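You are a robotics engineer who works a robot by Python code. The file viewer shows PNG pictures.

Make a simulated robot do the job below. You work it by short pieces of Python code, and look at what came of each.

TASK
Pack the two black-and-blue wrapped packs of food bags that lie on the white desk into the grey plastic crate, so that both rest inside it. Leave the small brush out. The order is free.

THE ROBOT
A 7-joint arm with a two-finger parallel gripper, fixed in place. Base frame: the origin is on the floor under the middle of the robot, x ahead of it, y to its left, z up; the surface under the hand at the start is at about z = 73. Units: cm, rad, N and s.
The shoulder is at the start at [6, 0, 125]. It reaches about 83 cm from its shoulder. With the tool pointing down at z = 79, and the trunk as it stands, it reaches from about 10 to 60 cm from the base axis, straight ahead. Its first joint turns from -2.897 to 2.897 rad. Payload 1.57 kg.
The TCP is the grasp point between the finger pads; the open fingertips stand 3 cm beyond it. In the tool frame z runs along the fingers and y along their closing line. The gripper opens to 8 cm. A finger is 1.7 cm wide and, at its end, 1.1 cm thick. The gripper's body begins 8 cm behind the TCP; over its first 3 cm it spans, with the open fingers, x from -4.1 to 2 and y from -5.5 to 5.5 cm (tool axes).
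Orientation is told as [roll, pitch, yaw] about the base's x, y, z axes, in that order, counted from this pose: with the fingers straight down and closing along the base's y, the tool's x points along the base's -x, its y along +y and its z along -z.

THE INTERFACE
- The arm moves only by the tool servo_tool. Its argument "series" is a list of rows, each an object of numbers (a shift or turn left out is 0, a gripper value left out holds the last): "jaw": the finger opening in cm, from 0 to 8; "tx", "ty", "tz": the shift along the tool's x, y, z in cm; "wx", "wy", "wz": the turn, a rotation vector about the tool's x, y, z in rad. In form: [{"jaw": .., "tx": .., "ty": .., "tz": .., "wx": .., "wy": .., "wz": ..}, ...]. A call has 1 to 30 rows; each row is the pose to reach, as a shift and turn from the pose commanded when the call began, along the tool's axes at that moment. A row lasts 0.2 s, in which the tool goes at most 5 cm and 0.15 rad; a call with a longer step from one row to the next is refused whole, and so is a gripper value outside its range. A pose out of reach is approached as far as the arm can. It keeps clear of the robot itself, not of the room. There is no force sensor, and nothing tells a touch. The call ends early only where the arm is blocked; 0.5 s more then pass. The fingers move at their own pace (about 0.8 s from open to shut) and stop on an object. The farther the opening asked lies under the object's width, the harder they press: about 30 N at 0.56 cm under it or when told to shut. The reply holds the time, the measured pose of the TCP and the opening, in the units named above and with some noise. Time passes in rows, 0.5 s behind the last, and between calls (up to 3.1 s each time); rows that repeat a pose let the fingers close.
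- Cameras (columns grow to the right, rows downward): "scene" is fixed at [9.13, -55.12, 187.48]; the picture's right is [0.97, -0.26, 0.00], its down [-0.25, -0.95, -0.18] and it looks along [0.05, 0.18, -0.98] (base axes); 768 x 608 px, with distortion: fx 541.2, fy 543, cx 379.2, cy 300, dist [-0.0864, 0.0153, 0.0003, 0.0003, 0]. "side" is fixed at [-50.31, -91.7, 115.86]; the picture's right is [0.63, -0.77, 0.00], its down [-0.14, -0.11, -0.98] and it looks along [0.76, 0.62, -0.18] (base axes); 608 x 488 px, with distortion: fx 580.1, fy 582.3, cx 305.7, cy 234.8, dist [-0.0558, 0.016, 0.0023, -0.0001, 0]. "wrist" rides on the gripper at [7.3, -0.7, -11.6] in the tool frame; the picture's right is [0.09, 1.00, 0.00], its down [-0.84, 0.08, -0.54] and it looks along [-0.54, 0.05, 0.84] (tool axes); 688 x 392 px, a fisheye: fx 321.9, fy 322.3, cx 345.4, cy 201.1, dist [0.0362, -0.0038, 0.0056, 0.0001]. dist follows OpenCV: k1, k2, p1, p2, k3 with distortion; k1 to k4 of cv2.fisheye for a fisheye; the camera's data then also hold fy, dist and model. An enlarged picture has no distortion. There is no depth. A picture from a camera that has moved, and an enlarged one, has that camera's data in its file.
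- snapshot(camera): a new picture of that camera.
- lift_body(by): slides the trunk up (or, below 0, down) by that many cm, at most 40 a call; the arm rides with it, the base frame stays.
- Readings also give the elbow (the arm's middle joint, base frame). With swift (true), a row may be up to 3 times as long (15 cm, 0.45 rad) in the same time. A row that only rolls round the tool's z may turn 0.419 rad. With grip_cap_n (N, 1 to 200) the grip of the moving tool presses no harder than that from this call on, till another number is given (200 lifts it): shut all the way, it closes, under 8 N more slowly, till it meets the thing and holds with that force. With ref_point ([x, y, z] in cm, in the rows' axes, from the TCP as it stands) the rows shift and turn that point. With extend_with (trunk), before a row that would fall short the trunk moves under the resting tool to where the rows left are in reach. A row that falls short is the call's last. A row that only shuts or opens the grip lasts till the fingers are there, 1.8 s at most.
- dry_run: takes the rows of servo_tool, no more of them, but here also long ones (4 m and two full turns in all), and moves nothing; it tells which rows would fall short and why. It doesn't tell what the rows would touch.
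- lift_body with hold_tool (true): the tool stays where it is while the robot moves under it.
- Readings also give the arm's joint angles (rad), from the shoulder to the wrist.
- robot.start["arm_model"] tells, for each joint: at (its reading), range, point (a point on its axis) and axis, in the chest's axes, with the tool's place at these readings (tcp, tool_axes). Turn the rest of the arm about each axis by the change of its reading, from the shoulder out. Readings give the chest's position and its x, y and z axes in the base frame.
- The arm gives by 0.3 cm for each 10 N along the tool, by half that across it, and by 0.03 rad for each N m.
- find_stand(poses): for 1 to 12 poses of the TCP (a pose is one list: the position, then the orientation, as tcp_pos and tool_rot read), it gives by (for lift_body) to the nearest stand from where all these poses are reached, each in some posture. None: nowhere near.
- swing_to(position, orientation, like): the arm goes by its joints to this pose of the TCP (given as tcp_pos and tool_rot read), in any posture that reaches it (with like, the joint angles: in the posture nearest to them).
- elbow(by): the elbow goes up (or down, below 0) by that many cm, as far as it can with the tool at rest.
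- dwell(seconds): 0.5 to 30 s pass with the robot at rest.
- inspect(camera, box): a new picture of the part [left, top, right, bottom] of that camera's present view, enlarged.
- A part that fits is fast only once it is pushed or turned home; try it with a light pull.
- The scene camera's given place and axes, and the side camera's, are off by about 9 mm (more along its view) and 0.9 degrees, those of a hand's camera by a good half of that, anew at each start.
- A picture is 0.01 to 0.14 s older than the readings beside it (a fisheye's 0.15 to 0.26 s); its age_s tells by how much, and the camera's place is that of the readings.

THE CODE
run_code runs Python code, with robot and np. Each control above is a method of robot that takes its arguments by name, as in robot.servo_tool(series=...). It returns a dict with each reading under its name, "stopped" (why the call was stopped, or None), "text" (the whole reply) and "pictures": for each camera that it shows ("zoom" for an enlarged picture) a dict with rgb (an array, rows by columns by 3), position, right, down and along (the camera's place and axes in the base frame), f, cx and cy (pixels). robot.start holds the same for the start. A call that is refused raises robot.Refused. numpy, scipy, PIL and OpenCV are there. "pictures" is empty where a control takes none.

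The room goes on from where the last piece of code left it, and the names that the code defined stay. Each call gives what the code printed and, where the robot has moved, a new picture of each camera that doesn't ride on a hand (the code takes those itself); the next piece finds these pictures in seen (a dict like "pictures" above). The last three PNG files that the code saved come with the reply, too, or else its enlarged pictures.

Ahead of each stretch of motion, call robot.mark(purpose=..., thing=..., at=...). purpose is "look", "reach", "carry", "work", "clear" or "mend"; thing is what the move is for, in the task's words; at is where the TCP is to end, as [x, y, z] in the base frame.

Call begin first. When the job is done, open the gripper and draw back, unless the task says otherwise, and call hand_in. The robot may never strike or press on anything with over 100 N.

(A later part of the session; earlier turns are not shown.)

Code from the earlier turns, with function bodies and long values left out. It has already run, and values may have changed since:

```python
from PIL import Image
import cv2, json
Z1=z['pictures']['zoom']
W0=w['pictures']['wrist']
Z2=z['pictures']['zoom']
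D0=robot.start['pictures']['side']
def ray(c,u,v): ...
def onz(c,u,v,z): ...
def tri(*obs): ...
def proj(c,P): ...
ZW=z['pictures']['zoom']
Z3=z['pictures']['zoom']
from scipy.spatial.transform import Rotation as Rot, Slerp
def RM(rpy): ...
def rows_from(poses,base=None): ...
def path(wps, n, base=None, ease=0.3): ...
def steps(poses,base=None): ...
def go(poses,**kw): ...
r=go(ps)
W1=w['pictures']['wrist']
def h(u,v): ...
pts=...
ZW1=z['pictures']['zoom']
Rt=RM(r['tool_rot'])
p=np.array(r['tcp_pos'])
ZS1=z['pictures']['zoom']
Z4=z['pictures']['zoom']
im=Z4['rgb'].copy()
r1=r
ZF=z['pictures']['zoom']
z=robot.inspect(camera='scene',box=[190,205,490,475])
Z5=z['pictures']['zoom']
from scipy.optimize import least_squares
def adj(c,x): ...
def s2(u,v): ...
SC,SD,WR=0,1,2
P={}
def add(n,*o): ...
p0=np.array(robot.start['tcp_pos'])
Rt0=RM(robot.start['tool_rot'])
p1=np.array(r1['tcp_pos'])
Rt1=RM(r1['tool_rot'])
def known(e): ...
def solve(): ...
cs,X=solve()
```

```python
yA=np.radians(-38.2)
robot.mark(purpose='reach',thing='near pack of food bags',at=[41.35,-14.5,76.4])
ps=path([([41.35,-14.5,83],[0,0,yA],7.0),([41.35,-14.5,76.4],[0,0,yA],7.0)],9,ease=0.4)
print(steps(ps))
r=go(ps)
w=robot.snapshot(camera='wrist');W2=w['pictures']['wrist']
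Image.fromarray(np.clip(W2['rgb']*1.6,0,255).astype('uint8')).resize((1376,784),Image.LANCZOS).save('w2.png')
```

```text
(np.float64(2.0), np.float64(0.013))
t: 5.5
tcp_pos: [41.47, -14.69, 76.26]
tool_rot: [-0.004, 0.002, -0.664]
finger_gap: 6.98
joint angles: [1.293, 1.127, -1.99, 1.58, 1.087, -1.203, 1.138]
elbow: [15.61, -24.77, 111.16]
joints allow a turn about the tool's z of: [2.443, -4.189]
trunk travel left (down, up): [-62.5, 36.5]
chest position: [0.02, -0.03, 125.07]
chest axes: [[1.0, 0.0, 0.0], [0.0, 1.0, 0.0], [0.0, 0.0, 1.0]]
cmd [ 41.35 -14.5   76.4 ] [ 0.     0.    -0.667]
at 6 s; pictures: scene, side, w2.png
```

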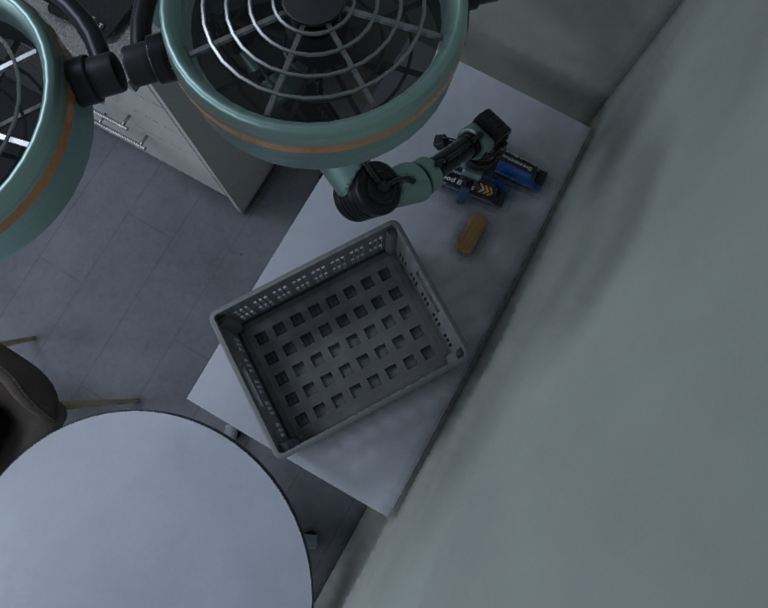

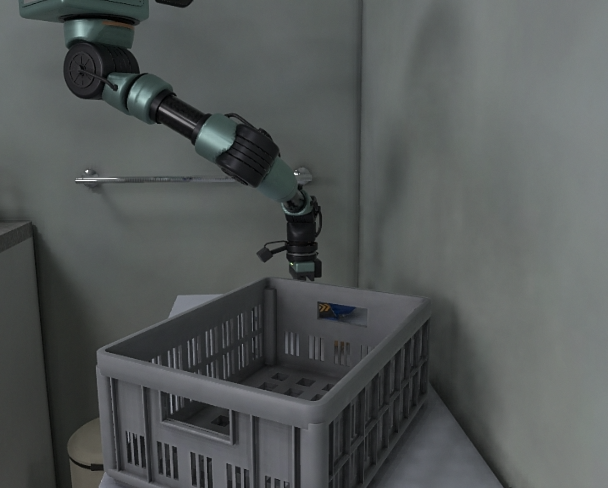

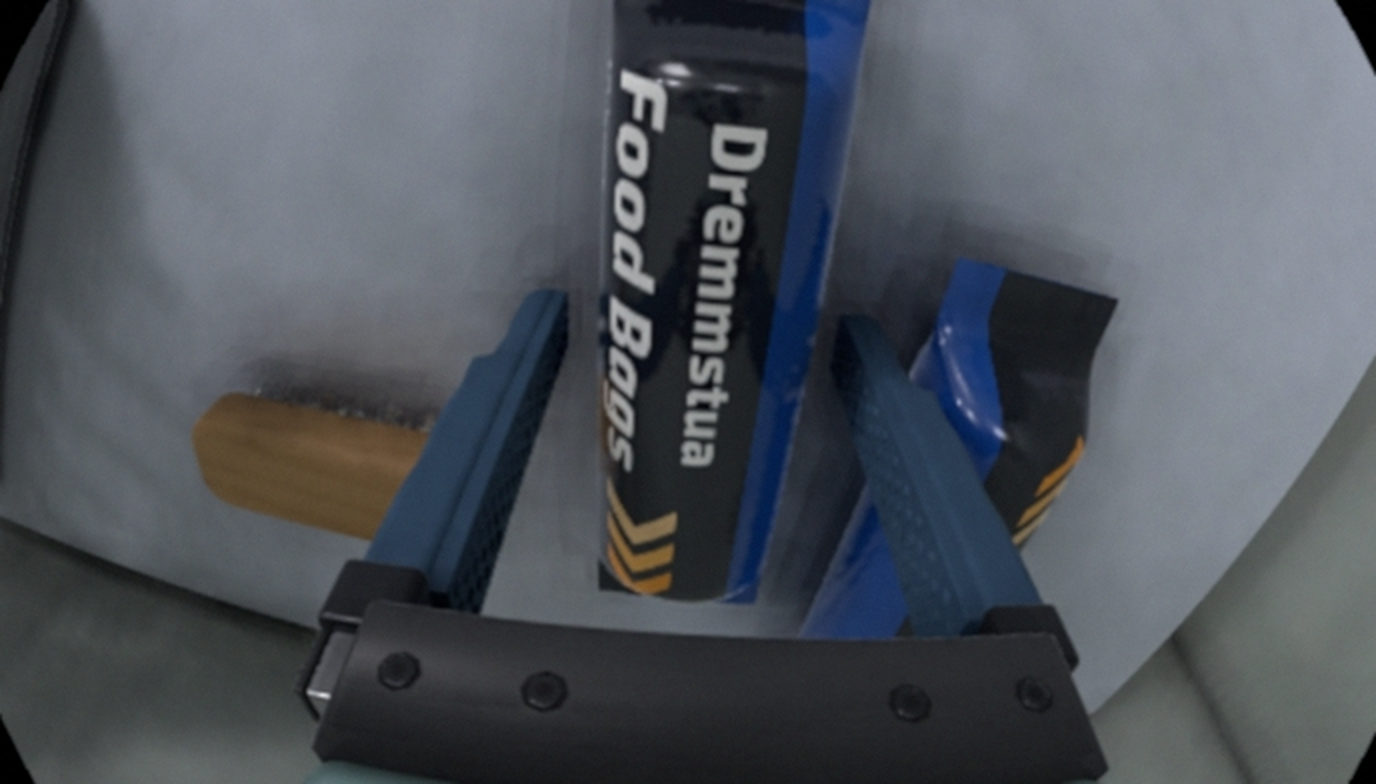

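```python
add('b1',(W2,WR,s2(1118,299),.7));add('b2',(W2,WR,s2(958,259),.7));add('D',(W2,WR,s2(767,128),.7));add('chev',(W2,WR,s2(677,512),.7));add('a3',(W2,WR,s2(599,589),.7));add('a4',(W2,WR,s2(756,603),.7))
cs,X=solve()
for k in 'ab':
    c=np.mean([X[k+str(i)] for i in (1,2,3,4)],0);d=(X[k+'3']+X[k+'4']-X[k+'1']-X[k+'2'])/2
    print(k,c.round(2),np.degrees(np.arctan2(d[1],d[0])).round(1),np.linalg.norm(d).round(2),np.linalg.norm(X[k+'1']-X[k+'2']).round(2))
r=robot.servo_tool(series=[dict(jaw=0)],grip_cap_n=20);print(r['text']);rgA=r
w=robot.snapshot(camera='wrist');W3=w['pictures']['wrist']
Image.fromarray(np.clip(W3['rgb']*1.6,0,255).astype('uint8')).resize((1376,784),Image.LANCZOS).save('w3.png')
```

```text
[[-4.260e-01 -4.260e-01 -1.156e+00 -6.000e-03  9.000e-03  1.700e-02]
 [-3.640e-01  1.400e-02  3.500e-01 -4.000e-03 -1.000e-03 -6.000e-03]
 [-1.250e-01  3.530e-01 -3.650e-01  9.000e-03 -1.400e-02  3.000e-03]] [ 0.76  2.98  1.46 -8.68  3.46  1.89] rms 0.6681067842055122 4.449954788315002
a1 [35.53 -6.52 74.29] [0.08 0.09 0.27]
a2 [ 32.26 -10.66  74.3 ] [0.06 0.07 0.22]
a3 [ 47.24 -22.49  74.29] [0.08 0.07 0.17]
a4 [ 50.49 -18.38  74.4 ] [0.1  0.06 0.18]
b1 [46.34 -4.34 74.08] [0.14 0.09 0.24]
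b2 [42.75 -8.22 74.36] [0.1  0.06 0.24]
b3 [ 56.72 -21.29  74.27] [0.11 0.07 0.21]
b4 [ 60.28 -17.51  74.05] [0.13 0.08 0.22]
D [ 37.3  -10.69  77.06] [0.07 0.05 0.26]
chev [ 43.48 -16.7   77.34] [0.08 0.06 0.18]
DB [ 55.31 -17.04  77.12] [0.15 0.08 0.24]
desk1 [75.08 -8.82 71.95] [0.41 0.25 0.52]
desk2 [40.2  25.89 71.98] [0.43 0.71 0.53]
h0 [ 21.84 -48.78  74.03] [0.18 0.14 0.67]
h1 [ 20.83 -44.07  74.03] [0.17 0.13 0.67]
h2 [ 19.88 -39.34  74.03] [0.16 0.13 0.67]
h3 [ 18.84 -34.62  74.03] [0.15 0.16 0.67]
h4 [ 17.84 -30.    74.03] [0.14 0.17 0.67]
h5 [ 17.7  -49.61  74.03] [0.16 0.15 0.67]
h6 [ 13.68 -30.85  74.03] [0.12 0.17 0.67]
h7 [ 13.57 -50.47  74.03] [0.14 0.16 0.67]
h8 [  9.59 -31.69  74.03] [0.12 0.17 0.67]
cA [-16.62 -32.15  90.11] [0.27 0.32 0.36]
cB [-10.6  -60.29  90.07] [0.28 0.29 0.38]
cC [ 27.09 -52.22  90.1 ] [0.3  0.26 0.36]
cD [ 21.4  -24.05  90.06] [0.23 0.25 0.37]
a [ 41.38 -14.51  74.32] -38.4 19.08 5.27
b [ 51.52 -12.84  74.19] -43.2 19.15 5.28
t: 6.7
tcp_pos: [41.46, -14.69, 76.27]
tool_rot: [-0.004, 0.002, -0.664]
finger_gap: 4.99
joint angles: [1.293, 1.127, -1.99, 1.58, 1.087, -1.203, 1.138]
elbow: [15.89, -24.66, 111.0]
joints allow a turn about the tool's z of: [2.443, -4.189]
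trunk travel left (down, up): [-62.5, 36.5]
chest position: [0.02, -0.03, 125.07]
chest axes: [[1.0, 0.0, 0.0], [0.0, 1.0, 0.0], [0.0, 0.0, 1.0]]
at 7 s; pictures: scene, side, w3.png
```

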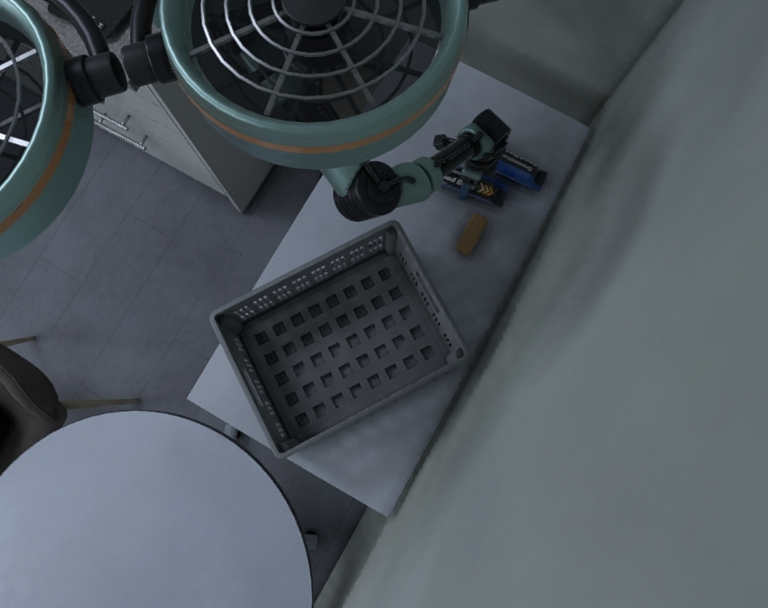

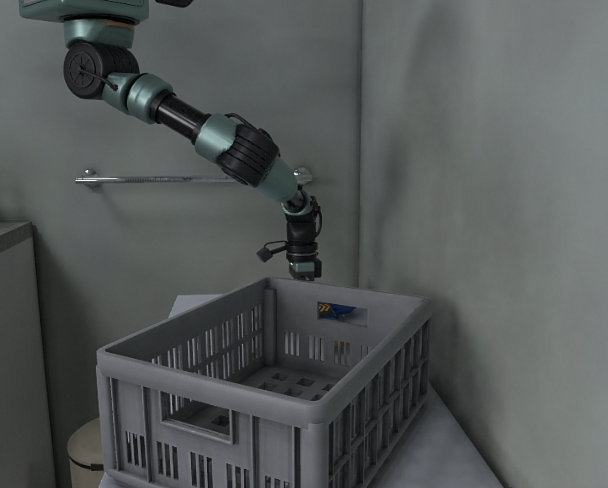

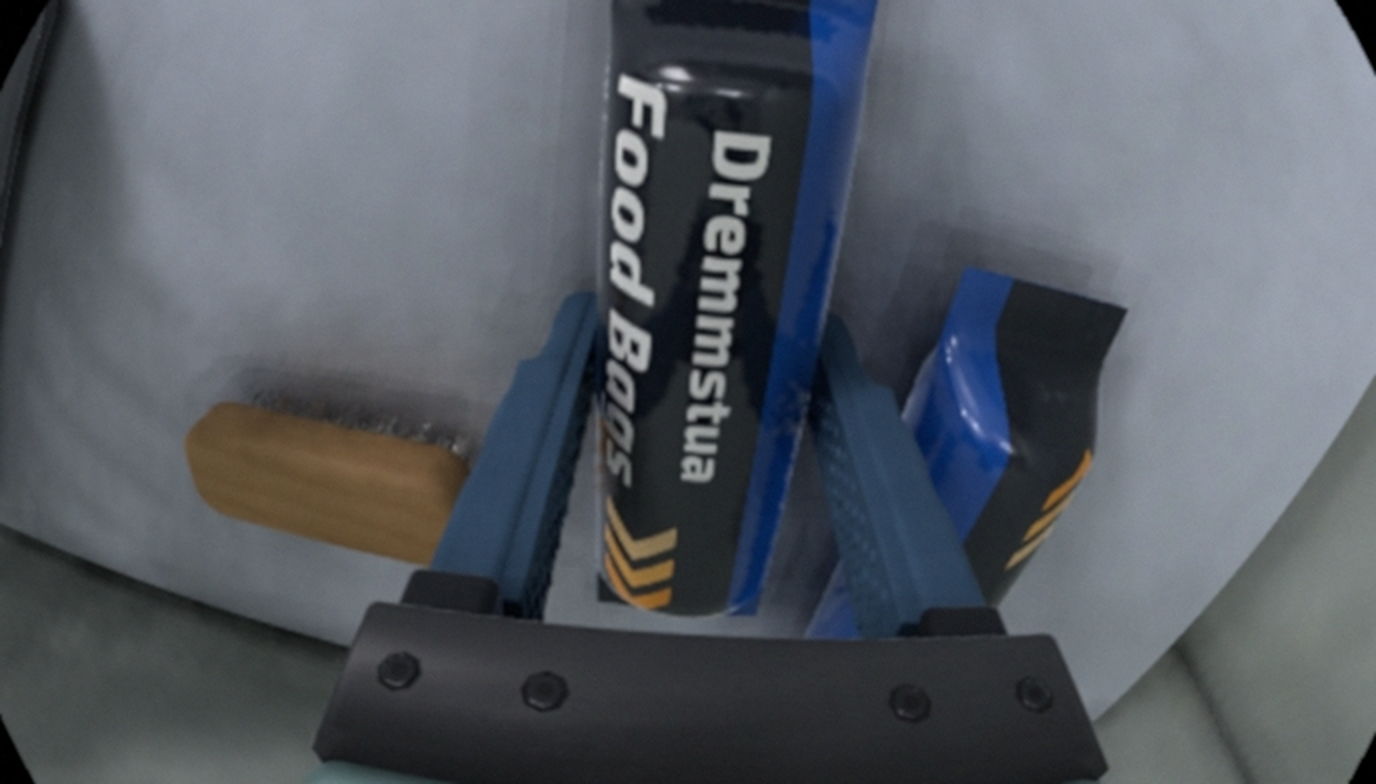

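```python
for n in P: P[n]=[o for o in P[n] if o[0] is not W2]
add('b1',(W3,WR,s2(1127,309),.7));add('b2',(W3,WR,s2(967,267),.7))
add('a3',(W3,WR,s2(598,601),2));add('a4',(W3,WR,s2(757,615),2));add('D',(W3,WR,s2(771,135),2));add('chev',(W3,WR,s2(677,529),2))
lagged=[ZW1,ZF]
def solve(verbose=True):
    names=list(P)
    X0=np.array([tri(*[(c,*uv) for c,_,uv,_ in P[n]])[0] for n in names])
    e0=np.array([.8,3,2,-7.5,3.5,2,-.15,-.15,.5])
    def res(x):
        cs=x[:18].reshape(3,6);e=x[18:27];X=x[27:].reshape(-1,3);R=[]
        R+=list(cs[0]/np.array([.6,.6,.9,.011,.011,.011]))+list(cs[1]/np.array([.6,.6,.9,.011,.011,.011]))+list(cs[2]/np.array([.3,.3,.4,.006,.006,.006]))
        R+=list((e-e0)/np.array([.1,.1,1,2,2,2,.3,.3,.5]))
        for n,Xi in zip(names,X):
            for c,k,uv,s in P[n]:
                off=e[6:9] if any(c is l for l in lagged) else 0
                R+=list((proj(adj(c,cs[k]),Xi-off)[0]-uv)/s)
        for Xi,c,k,uv,s in known(e): R+=list((proj(adj(c,cs[k]),Xi)[0]-uv)/s)
        for g,s in ((['desk1','desk2'],.1),([n for n in names if n[0]=='h'],.1),(['cA','cB','cC','cD'],.2)):
            zz=np.array([X[names.index(n),2] for n in g]);R+=list((zz-zz.mean())/s)
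        return np.array(R)
    sol=least_squares(res,np.r_[np.zeros(18),e0,X0.ravel()],loss='soft_l1',x_scale='jac')
    cov=np.linalg.inv(sol.jac.T@sol.jac);sd=np.sqrt(np.diag(cov))[27:].reshape(-1,3)
    cs=sol.x[:18].reshape(3,6);print(cs.round(3),sol.x[18:27].round(2),'rms',np.sqrt((sol.fun**2).mean()),np.abs(sol.fun).max())
    X=dict(zip(names,sol.x[27:].reshape(-1,3)))
    for n,s in zip(names,sd): print(n,X[n].round(2),s.round(2))
    for k in 'ab':
        c=np.mean([X[k+str(i)] for i in (1,2,3,4)],0);d=(X[k+'3']+X[k+'4']-X[k+'1']-X[k+'2'])/2
        print(k,c.round(2),np.degrees(np.arctan2(d[1],d[0])).round(1),np.linalg.norm(d).round(2),np.linalg.norm(X[k+'1']-X[k+'2']).round(2))
    return cs,X
np.set_printoptions(suppress=True)
cs,X=solve()
CC=np.mean([X[k] for k in ('cA','cB','cC','cD')],0);d=(X['cC']+X['cD']-X['cA']-X['cB']);th=np.arctan2(d[1],d[0])
U=np.array([np.cos(th),np.sin(th),0]);V=np.array([-np.sin(th),np.cos(th),0]);print(CC,np.degrees(th))
yc=th-np.pi/2
pA=CC-4*U;pB=CC+6*U
ps=path([([41.2,-14.6,84],[0,0,yA],None),([36,-18.5,96.5],[0,0,yA-0.08],None),([24,-29,99.5],[0,0,-1.0],None),([pA[0]+5,pA[1]+2,99],[0,0,yc+0.04],None),([pA[0],pA[1],93],[0,0,yc],None)],26,ease=0.25)
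print(steps(ps))
for p,a,j in ps:
    Rt=RM(a);cor=np.array([p+Rt@np.array([x,y,4.0]) for x in(-9.6,9.6) for y in(-2.7,2.7)])-CC
    print(p.round(1),round(a[2],2),'u',(cor@U).min().round(1),(cor@U).max().round(1),'v',(cor@V).min().round(1),(cor@V).max().round(1),'over rim',cor[0,2].round(1))
print(robot.dry_run(series=rows_from(ps))['text'])
```

```text
[[-0.495 -0.296 -0.835 -0.003  0.011  0.012]
 [-0.302  0.041  0.5   -0.004 -0.001 -0.005]
 [-0.223  0.217 -0.371  0.001 -0.009  0.002]] [ 0.77  2.99  1.15 -8.42  3.7   2.02 -0.19 -0.02  0.55] rms 0.49450594956897315 2.9854669303145442
a1 [35.39 -6.61 75.11] [0.1  0.1  0.28]
a2 [ 32.17 -10.71  75.06] [0.08 0.07 0.24]
a3 [ 47.13 -22.37  75.04] [0.1  0.08 0.2 ]
a4 [ 50.29 -18.3   75.22] [0.13 0.08 0.22]
b1 [46.14 -4.43 74.88] [0.16 0.11 0.25]
b2 [42.56 -8.24 75.19] [0.13 0.07 0.26]
b3 [ 56.47 -21.17  75.15] [0.14 0.09 0.22]
b4 [ 59.99 -17.4   74.97] [0.16 0.09 0.23]
D [ 37.24 -10.72  77.73] [0.09 0.06 0.26]
chev [ 43.36 -16.65  77.97] [0.1  0.07 0.2 ]
DB [ 55.06 -16.96  77.95] [0.17 0.09 0.25]
desk1 [74.68 -8.7  72.92] [0.37 0.24 0.42]
desk2 [39.94 25.53 72.93] [0.41 0.65 0.43]
h0 [ 22.1  -48.55  74.13] [0.19 0.14 0.66]
h1 [ 21.08 -43.86  74.13] [0.17 0.13 0.67]
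h2 [ 20.1  -39.15  74.13] [0.16 0.13 0.67]
h3 [ 19.05 -34.43  74.13] [0.15 0.16 0.67]
h4 [ 18.04 -29.83  74.13] [0.14 0.18 0.67]
h5 [ 17.97 -49.39  74.13] [0.16 0.15 0.66]
h6 [ 13.89 -30.7   74.13] [0.13 0.17 0.67]
h7 [ 13.86 -50.27  74.13] [0.15 0.16 0.66]
h8 [  9.81 -31.55  74.13] [0.12 0.17 0.67]
cA [-16.42 -32.14  90.04] [0.27 0.32 0.37]
cB [-10.26 -60.18  89.98] [0.28 0.29 0.38]
cC [ 27.32 -52.    90.03] [0.31 0.26 0.37]
cD [ 21.52 -23.87  89.99] [0.23 0.25 0.37]
a [ 41.24 -14.5   75.11] -38.0 18.96 5.21
b [ 51.29 -12.81  75.05] -43.0 18.98 5.24
[  5.54005437 -42.04970792  90.01103465] 12.291319471821339
(np.float64(3.63), np.float64(0.057))
[ 41.3 -14.5  76.8] -0.67 u 32.7 49.0 v 10.2 28.4 over rim -17.2
[ 41.3 -14.5  78. ] -0.67 u 32.7 49.0 v 10.2 28.4 over rim -16.0
[ 41.3 -14.5  79.8] -0.67 u 32.6 49.0 v 10.2 28.4 over rim -14.2
[ 41.3 -14.6  82.1] -0.67 u 32.6 48.9 v 10.1 28.4 over rim -11.9
[ 41.1 -14.6  84.8] -0.67 u 32.4 48.8 v 10.1 28.3 over rim -9.2
[ 40.5 -15.1  88. ] -0.68 u 31.8 48.1 v 9.7 28.1 over rim -6.0
[ 39.4 -15.9  91.4] -0.69 u 30.6 46.7 v 9.1 27.6 over rim -2.6
[ 37.9 -17.   94.3] -0.72 u 29.1 44.9 v 8.3 26.9 over rim 0.3
[ 36.4 -18.2  96.2] -0.74 u 27.4 42.9 v 7.3 26.1 over rim 2.2
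[ 34.7 -19.6  97.2] -0.77 u 25.7 40.8 v 6.2 25.2 over rim 3.2
[ 32.5 -21.5  98.1] -0.82 u 23.5 38.0 v 4.7 23.9 over rim 4.1
[ 30.1 -23.7  98.7] -0.87 u 21.0 34.8 v 2.9 22.4 over rim 4.7
[ 27.5 -26.1  99.2] -0.93 u 18.4 31.3 v 1.1 20.8 over rim 5.2
[ 25.  -28.2  99.5] -0.98 u 15.9 27.9 v -0.6 19.3 over rim 5.5
[ 22.4 -30.2  99.5] -1.03 u 13.4 24.7 v -2.0 17.9 over rim 5.5
[ 19.8 -32.2  99.5] -1.08 u 10.9 21.2 v -3.4 16.5 over rim 5.5
[ 17.1 -34.3  99.4] -1.14 u 8.2 17.6 v -4.8 15.1 over rim 5.4
[ 14.3 -36.2  99.4] -1.19 u 5.6 14.0 v -6.1 13.7 over rim 5.4
[ 11.7 -38.   99.3] -1.24 u 3.1 10.6 v -7.2 12.5 over rim 5.3
[  9.1 -39.6  99.2] -1.29 u 0.6 7.4 v -8.1 11.4 over rim 5.2
[  6.9 -40.8  99. ] -1.31 u -1.6 4.7 v -8.8 10.7 over rim 5.0
[  5.  -41.7  98.1] -1.33 u -3.4 2.5 v -9.2 10.2 over rim 4.1
[  3.5 -42.3  96.2] -1.34 u -4.8 0.8 v -9.4 9.9 over rim 2.2
[  2.5 -42.6  94.4] -1.35 u -5.9 -0.4 v -9.5 9.7 over rim 0.4
[  1.8 -42.8  93.4] -1.36 u -6.5 -1.1 v -9.6 9.6 over rim -0.7
[  1.6 -42.9  93. ] -1.36 u -6.7 -1.3 v -9.6 9.6 over rim -1.0
every row is in reach
at 7 s; pictures: scene, side
```

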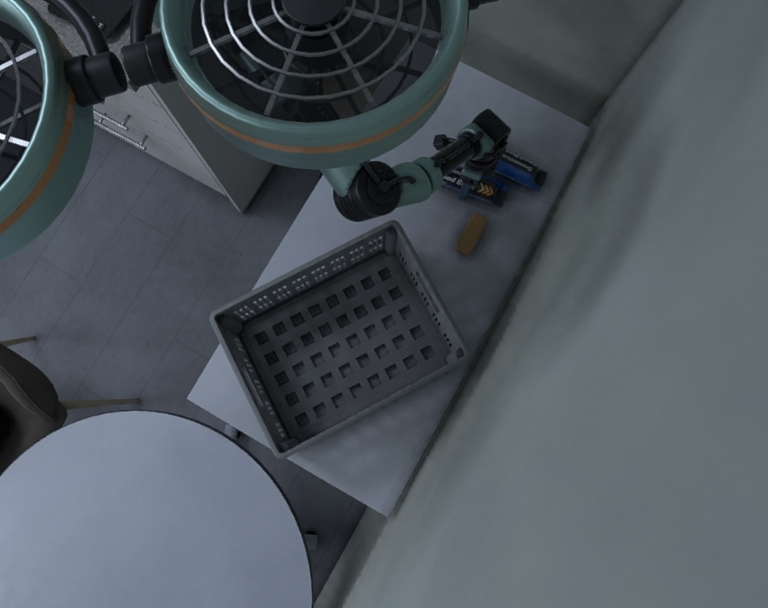

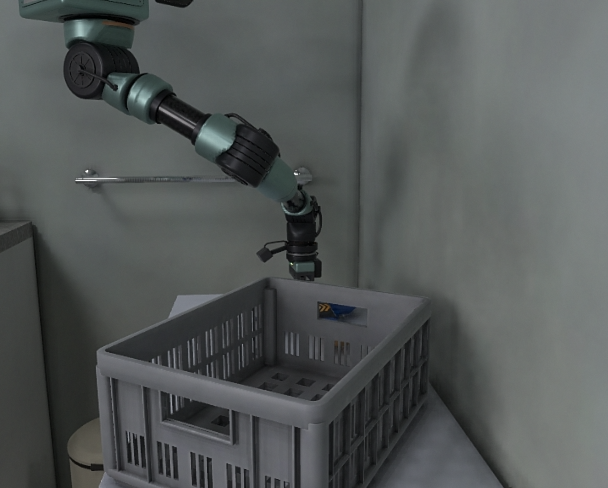

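```python
robot.mark(purpose='carry',thing='near pack of food bags',at=[float(pA[0]),float(pA[1]),77.7])
r=go(ps)
w=robot.snapshot(camera='wrist');W4=w['pictures']['wrist'];r4=r
Image.fromarray(np.clip(W4['rgb']*2.2,0,255).astype('uint8')).resize((1376,784),Image.LANCZOS).save('w4.png')
```

```text
t: 12.2
tcp_pos: [1.65, -43.11, 92.98]
tool_rot: [0.001, 0.003, -1.355]
finger_gap: 0.03
joint angles: [2.527, 1.471, -1.754, 1.698, 1.449, -1.403, 0.546]
elbow: [-16.55, -19.75, 120.97]
joints allow a turn about the tool's z of: [2.443, -3.491]
trunk travel left (down, up): [-62.5, 36.5]
chest position: [0.01, 0.09, 124.39]
chest axes: [[1.0, 0.0, 0.0], [0.0, 1.0, 0.0], [0.0, 0.0, 1.0]]
cmd [  1.63 -42.9   93.  ] [ 0.     0.    -1.356]
at 12 s; pictures: scene, side, w4.png
```

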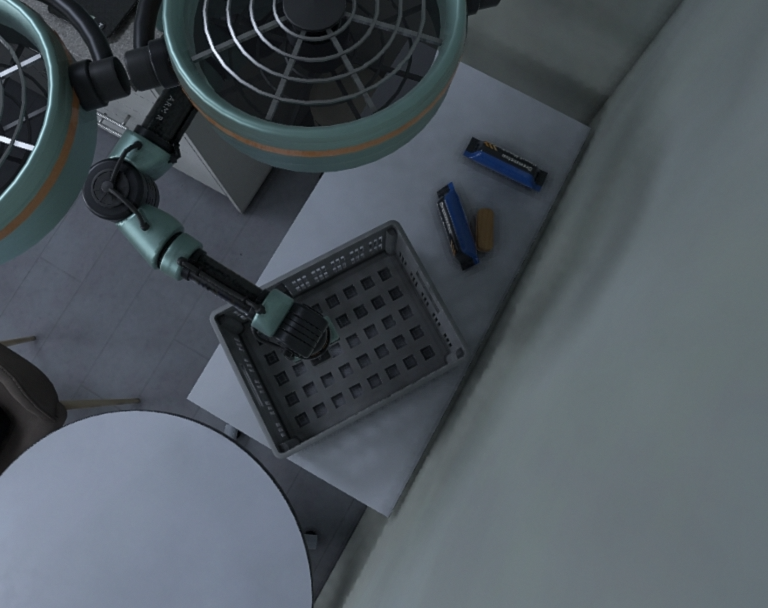

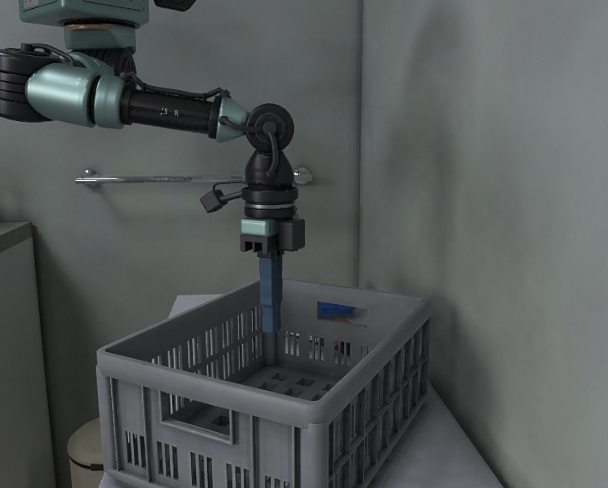

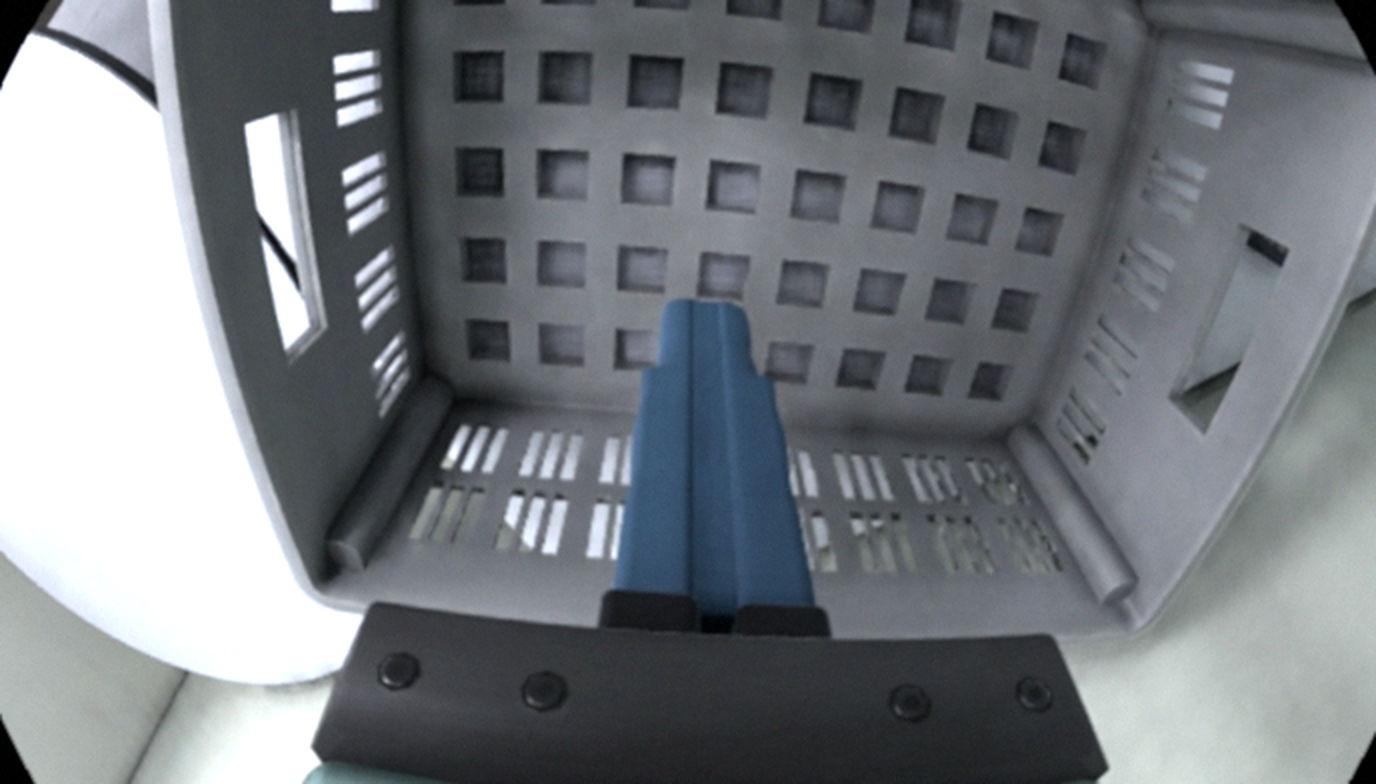

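```python
z=robot.inspect(camera='scene',box=[400,110,580,270]);Z6a=z['pictures']['zoom']
z=robot.inspect(camera='scene',box=[405,170,530,280]);Z6=z['pictures']['zoom']
Image.fromarray(np.clip(Z6['rgb']*1.7,0,255).astype('uint8')).resize((1536,1216),Image.LANCZOS).save('z6.png')
Image.fromarray(np.clip(np.hstack([Z1['rgb'],Z6a['rgb']])*1.7,0,255).astype('uint8')).save('z6a.png')
z=robot.inspect(camera='side',box=[280,290,380,370]);ZS2=z['pictures']['zoom']
Image.fromarray(np.clip(ZS2['rgb']*2.0,0,255).astype('uint8')).resize((1216,976),Image.LANCZOS).save('zs2.png')
```

```text
at 12 s; pictures: z6.png, z6a.png, zs2.png
```

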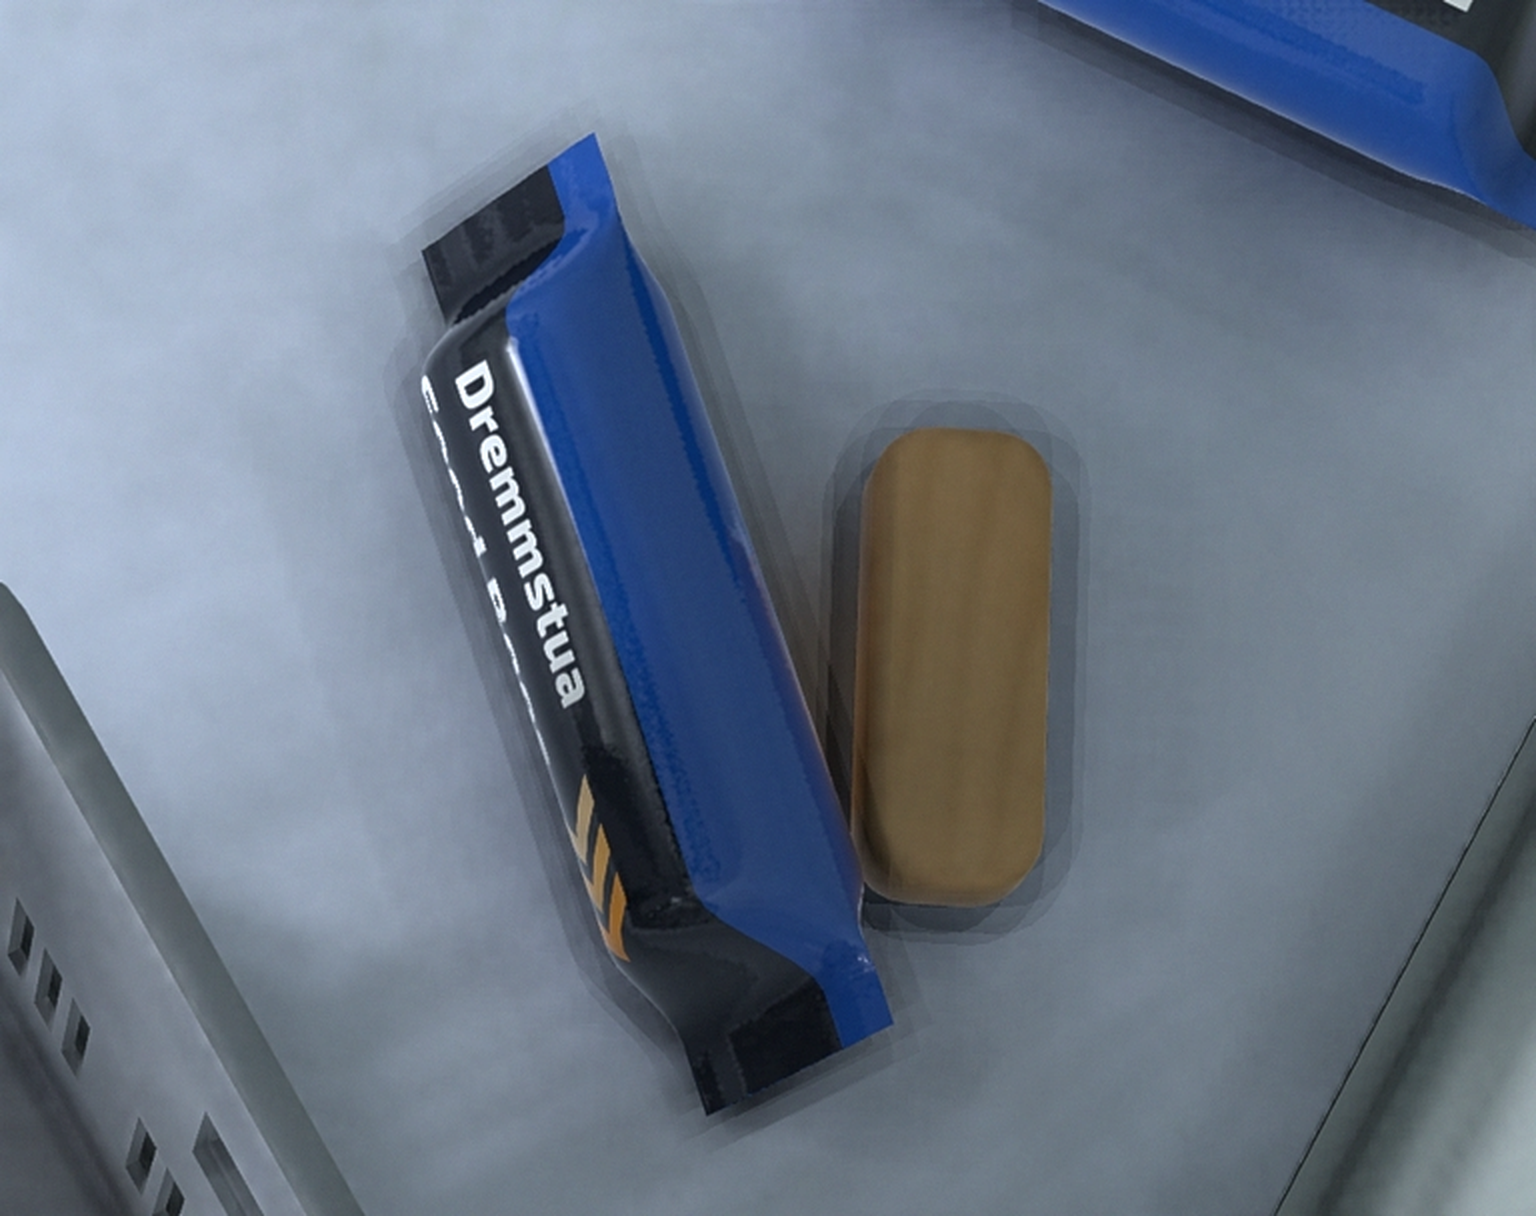

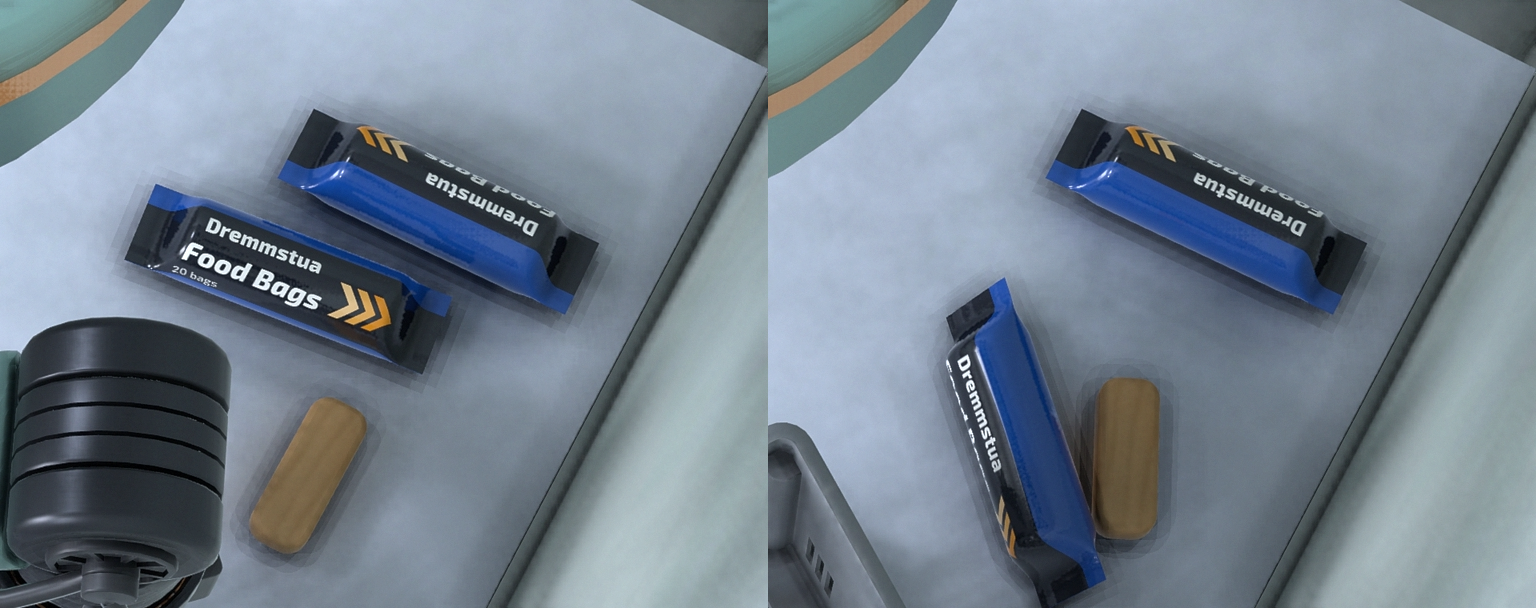

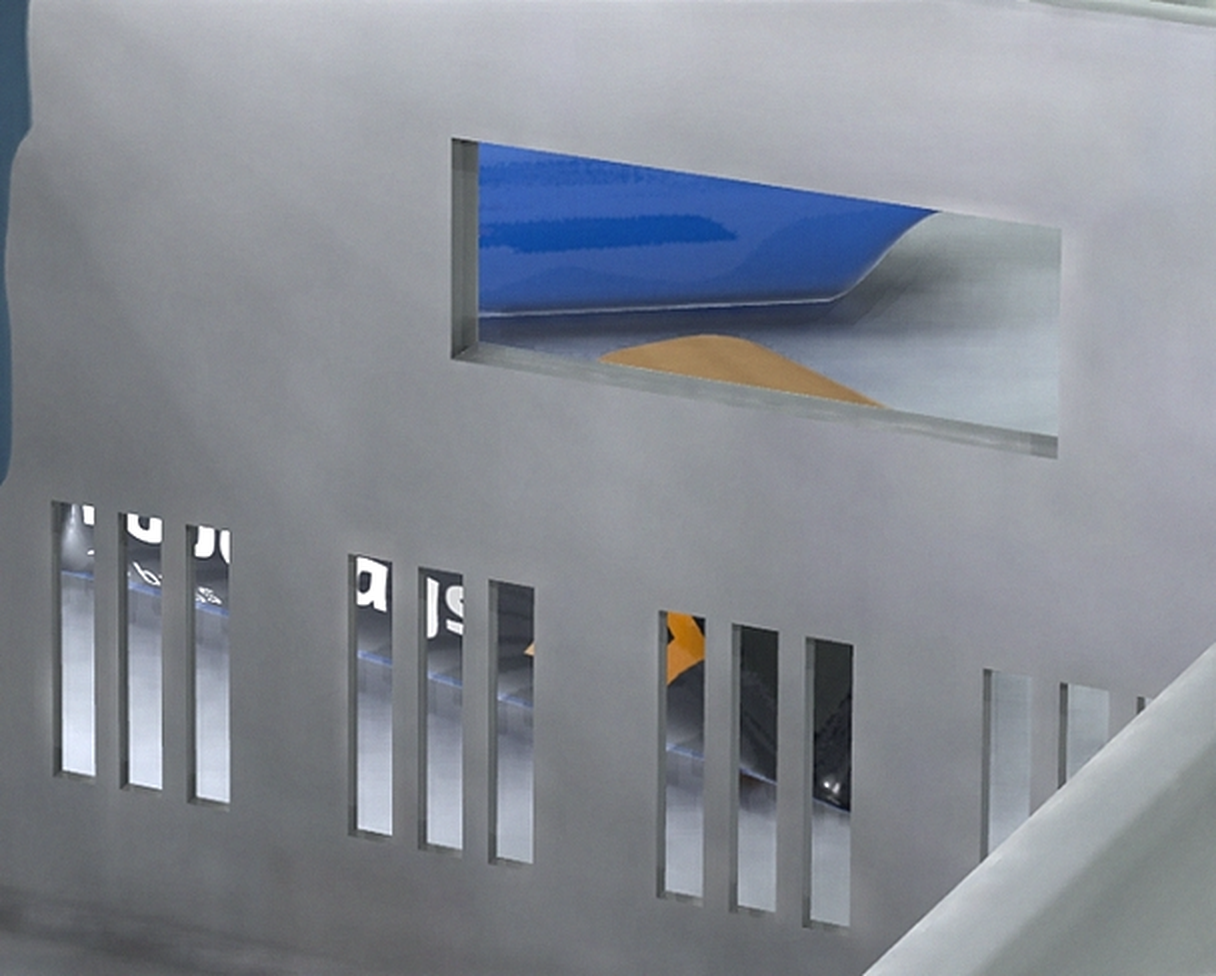

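```python
A6=adj(Z6,cs[0]);A1=adj(Z1,cs[0]);A6a=adj(Z6a,cs[0])
def g(u,v,z): return onz(A6,*s2(u,v),z)
n_=g(509,191,75.1);s_=g(800,1070,75.1);cA2=(n_+s_)/2;dA=(s_-n_)/np.linalg.norm(s_-n_);nA=np.array([-dA[1],dA[0],0])
print('pack',n_.round(2),s_.round(2),cA2.round(2),np.degrees(np.arctan2(dA[1],dA[0])),np.linalg.norm(s_-n_))
for uv in [(425,385),(600,920),(670,310),(850,830)]:
    q=g(*uv,75.1)-cA2;print('silhouette along',(q@dA).round(2),'across',(q@nA).round(2))
for zb in (75.0,76):
  for uv in [(925,430),(868,490),(860,600),(855,700),(852,820),(1050,490),(1045,850)]:
    q=g(*uv,zb)-cA2;print(zb,'brush along',(q@dA).round(2),'across',(q@nA).round(2))
b0=[onz(A1,*uv,76) for uv in [(277,548),(340,402)]];b1=[onz(A6a,*uv,76) for uv in [(357,538),(362,378)]]
for b in (b0,b1): d=b[1]-b[0];print('brush',np.mean(b,0).round(2),np.degrees(np.arctan2(d[1],d[0])).round(1),np.linalg.norm(d).round(2))
print('brush top',tri((A6,*s2(960,440)),(adj(ZS2,cs[1]),*s2(715,336))))
print('W1 vs ZW1',ray(*h(833,39))[1].round(4),ray(ZW1,413,96)[1].round(4),ray(*h(654,423))[1].round(4),ray(ZF,*s2(559,900))[1].round(4))
z=robot.inspect(camera='scene',box=[190,205,490,475]);Z7=z['pictures']['zoom']
for (x0,y0,x1,y1) in [(470,20,560,120),(590,280,690,370),(220,480,320,580)]:
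    a=cv2.cvtColor(Z5['rgb'][y0:y1,x0:x1],cv2.COLOR_RGB2GRAY).astype('float32');b=cv2.cvtColor(Z7['rgb'][y0:y1,x0:x1],cv2.COLOR_RGB2GRAY).astype('float32')
    print('crate shift px',cv2.phaseCorrelate(a,b))
print(robot.snapshot(camera='wrist')['text'])
```

```text
pack [ 36.24 -14.37  75.1 ] [ 36.4  -33.42  75.1 ] [ 36.32 -23.89  75.1 ] -89.51336835079114 19.055464512097274
silhouette along -6.06 across -2.87
silhouette along 5.52 across -2.86
silhouette along -6.21 across 2.36
silhouette along 5.14 across 2.47
75.0 brush along -2.39 across 6.55
75.0 brush along -1.51 across 5.05
75.0 brush along 0.64 across 4.18
75.0 brush along 2.59 across 3.43
75.0 brush along 4.94 across 2.6
75.0 brush along -0.49 across 8.57
75.0 brush along 6.59 across 6.1
76 brush along -2.1 across 6.24
76 brush along -1.22 across 4.76
76 brush along 0.91 across 3.89
76 brush along 2.84 across 3.15
76 brush along 5.16 across 2.33
76 brush along -0.22 across 8.25
76 brush along 6.8 across 5.8
brush [ 38.5  -26.74  76.  ] 50.2 9.7
brush [ 41.67 -26.55  76.  ] 70.5 9.76
brush top (array([ 43.22, -22.83,  76.78]), [0.57, 0.57])
W1 vs ZW1 [ 0.1102  0.1688 -0.9795] [ 0.1133  0.1708 -0.9788] [ 0.4583 -0.3419 -0.8204] [ 0.4604 -0.3434 -0.8186]
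crate shift px ((-0.12252830331976838, -0.015376220244441186), 0.5725979699028863)
crate shift px ((-0.025145374049451164, 0.027492176818718406), 0.9428091587490506)
crate shift px ((-0.004738912065100465, 0.01766335346087544), 0.9774297067642211)
taken
at 12 s; pictures: 033_zoom.png
```

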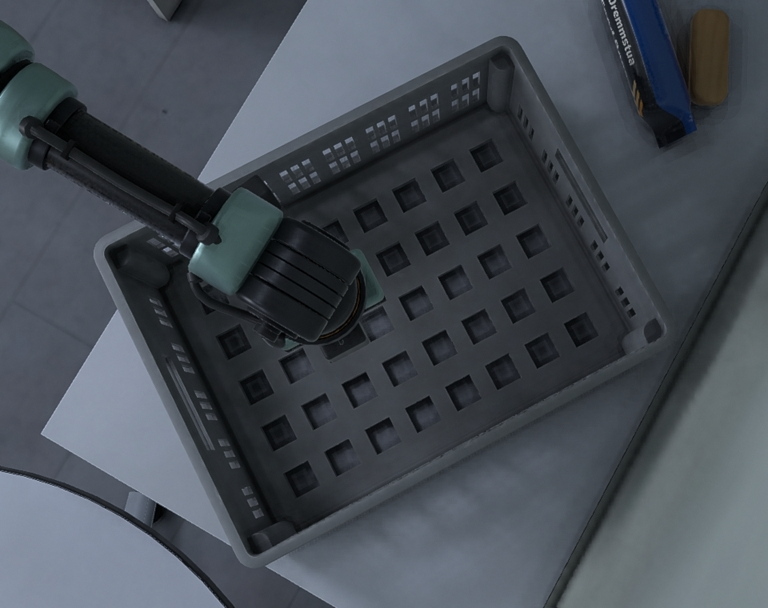

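```python
yA2=np.radians(-89.5)
gA=cA2-0.2*nA-1.2*dA
robot.mark(purpose='mend',thing='fallen pack of food bags',at=[float(gA[0]),float(gA[1]),76.4])
ps=path([([7,-40,96.5],[0,0,yc-0.02],6.3),([27,-28,97],[0,0,yA2+0.04],6.3),([gA[0]-1.0,gA[1]-0.5,91],[0,0,yA2],6.3),([gA[0],gA[1],83],[0,0,yA2],6.3)],19,ease=0.38)
print(steps(ps))
for p,a,j in ps: print(p.round(1),'u',((p-CC)@U).round(1),'tip over rim',(p[2]-93).round(1))
print(robot.dry_run(series=rows_from(ps))['text'])
```

```text
(np.float64(4.1), np.float64(0.026))
[  1.9 -42.7  93.2] u -3.7 tip over rim 0.2
[  2.8 -42.3  94. ] u -2.7 tip over rim 1.0
[  4.2 -41.5  95.2] u -1.2 tip over rim 2.2
[  6.1 -40.5  96.3] u 0.9 tip over rim 3.3
[  8.5 -39.1  96.6] u 3.5 tip over rim 3.6
[ 11.4 -37.5  96.7] u 6.7 tip over rim 3.7
[ 14.5 -35.6  96.8] u 10.1 tip over rim 3.8
[ 17.7 -33.6  96.9] u 13.7 tip over rim 3.9
[ 20.9 -31.7  97. ] u 17.2 tip over rim 4.0
[ 24.  -29.8  97. ] u 20.6 tip over rim 4.0
[ 26.9 -28.1  97. ] u 23.9 tip over rim 4.0
[ 30.  -26.2  96.1] u 27.3 tip over rim 3.1
[ 33.  -24.4  94. ] u 30.6 tip over rim 1.0
[ 34.9 -23.3  91.6] u 32.7 tip over rim -1.4
[ 35.5 -23.   89.2] u 33.4 tip over rim -3.8
[ 35.9 -22.8  86.8] u 33.8 tip over rim -6.2
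[ 36.1 -22.7  84.8] u 33.9 tip over rim -8.2
[ 36.1 -22.7  83.5] u 34.0 tip over rim -9.5
[ 36.1 -22.7  83. ] u 34.0 tip over rim -10.0
every row is in reach
at 12 s; pictures: scene, side
```

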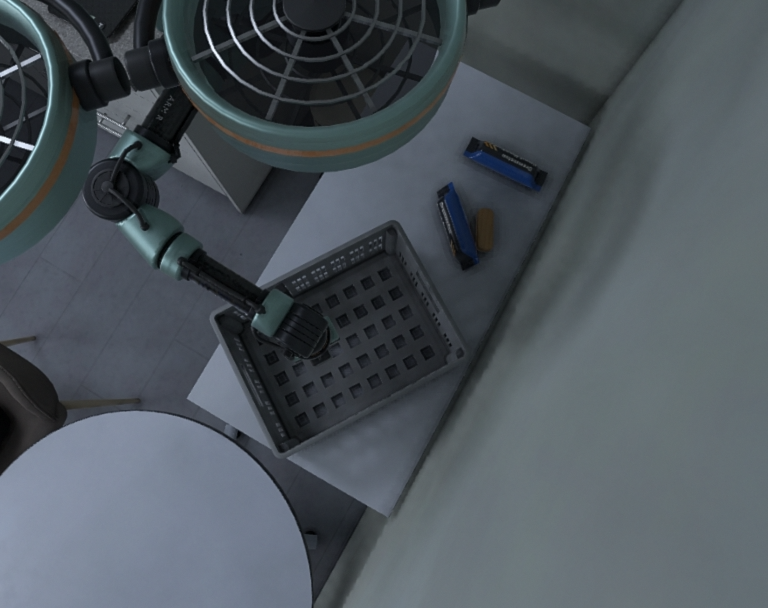

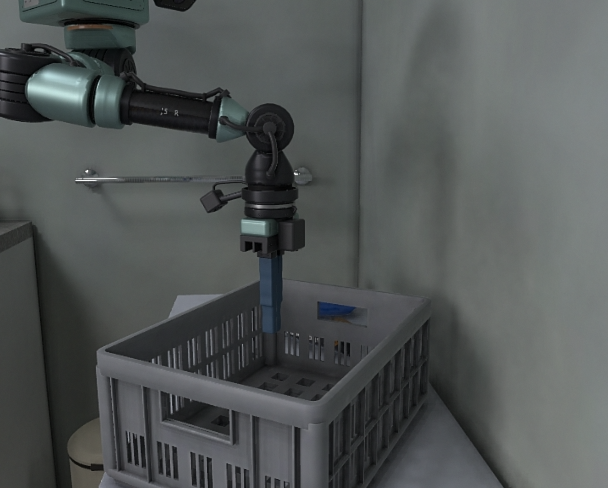

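```python
r=go(ps,grip_cap_n=200);r5=r
w=robot.snapshot(camera='wrist');W5=w['pictures']['wrist']
Image.fromarray(np.clip(W5['rgb']*1.6,0,255).astype('uint8')).resize((1376,784),Image.LANCZOS).save('w5.png')
z=robot.inspect(camera='wrist',box=[220,10,500,290]);ZW5=z['pictures']['zoom']
Image.fromarray(np.clip(ZW5['rgb']*1.7,0,255).astype('uint8')).resize((1376,1376),Image.LANCZOS).save('zw5.png')
```

```text
t: 16.3
tcp_pos: [36.17, -22.59, 82.85]
tool_rot: [-0.003, -0.003, -1.559]
finger_gap: 6.32
joint angles: [1.611, 1.236, -1.906, 1.794, 1.157, -1.34, 1.85]
elbow: [7.67, -27.96, 113.42]
joints allow a turn about the tool's z of: [1.745, -4.887]
trunk travel left (down, up): [-61.9, 37.1]
chest position: [-0.1, 0.04, 124.38]
chest axes: [[1.0, 0.0, 0.0], [0.0, 1.0, 0.0], [0.0, 0.0, 1.0]]
cmd [ 36.11 -22.69  83.  ] [ 0.     0.    -1.562]
at 16 s; pictures: scene, side, w5.png, zw5.png
```

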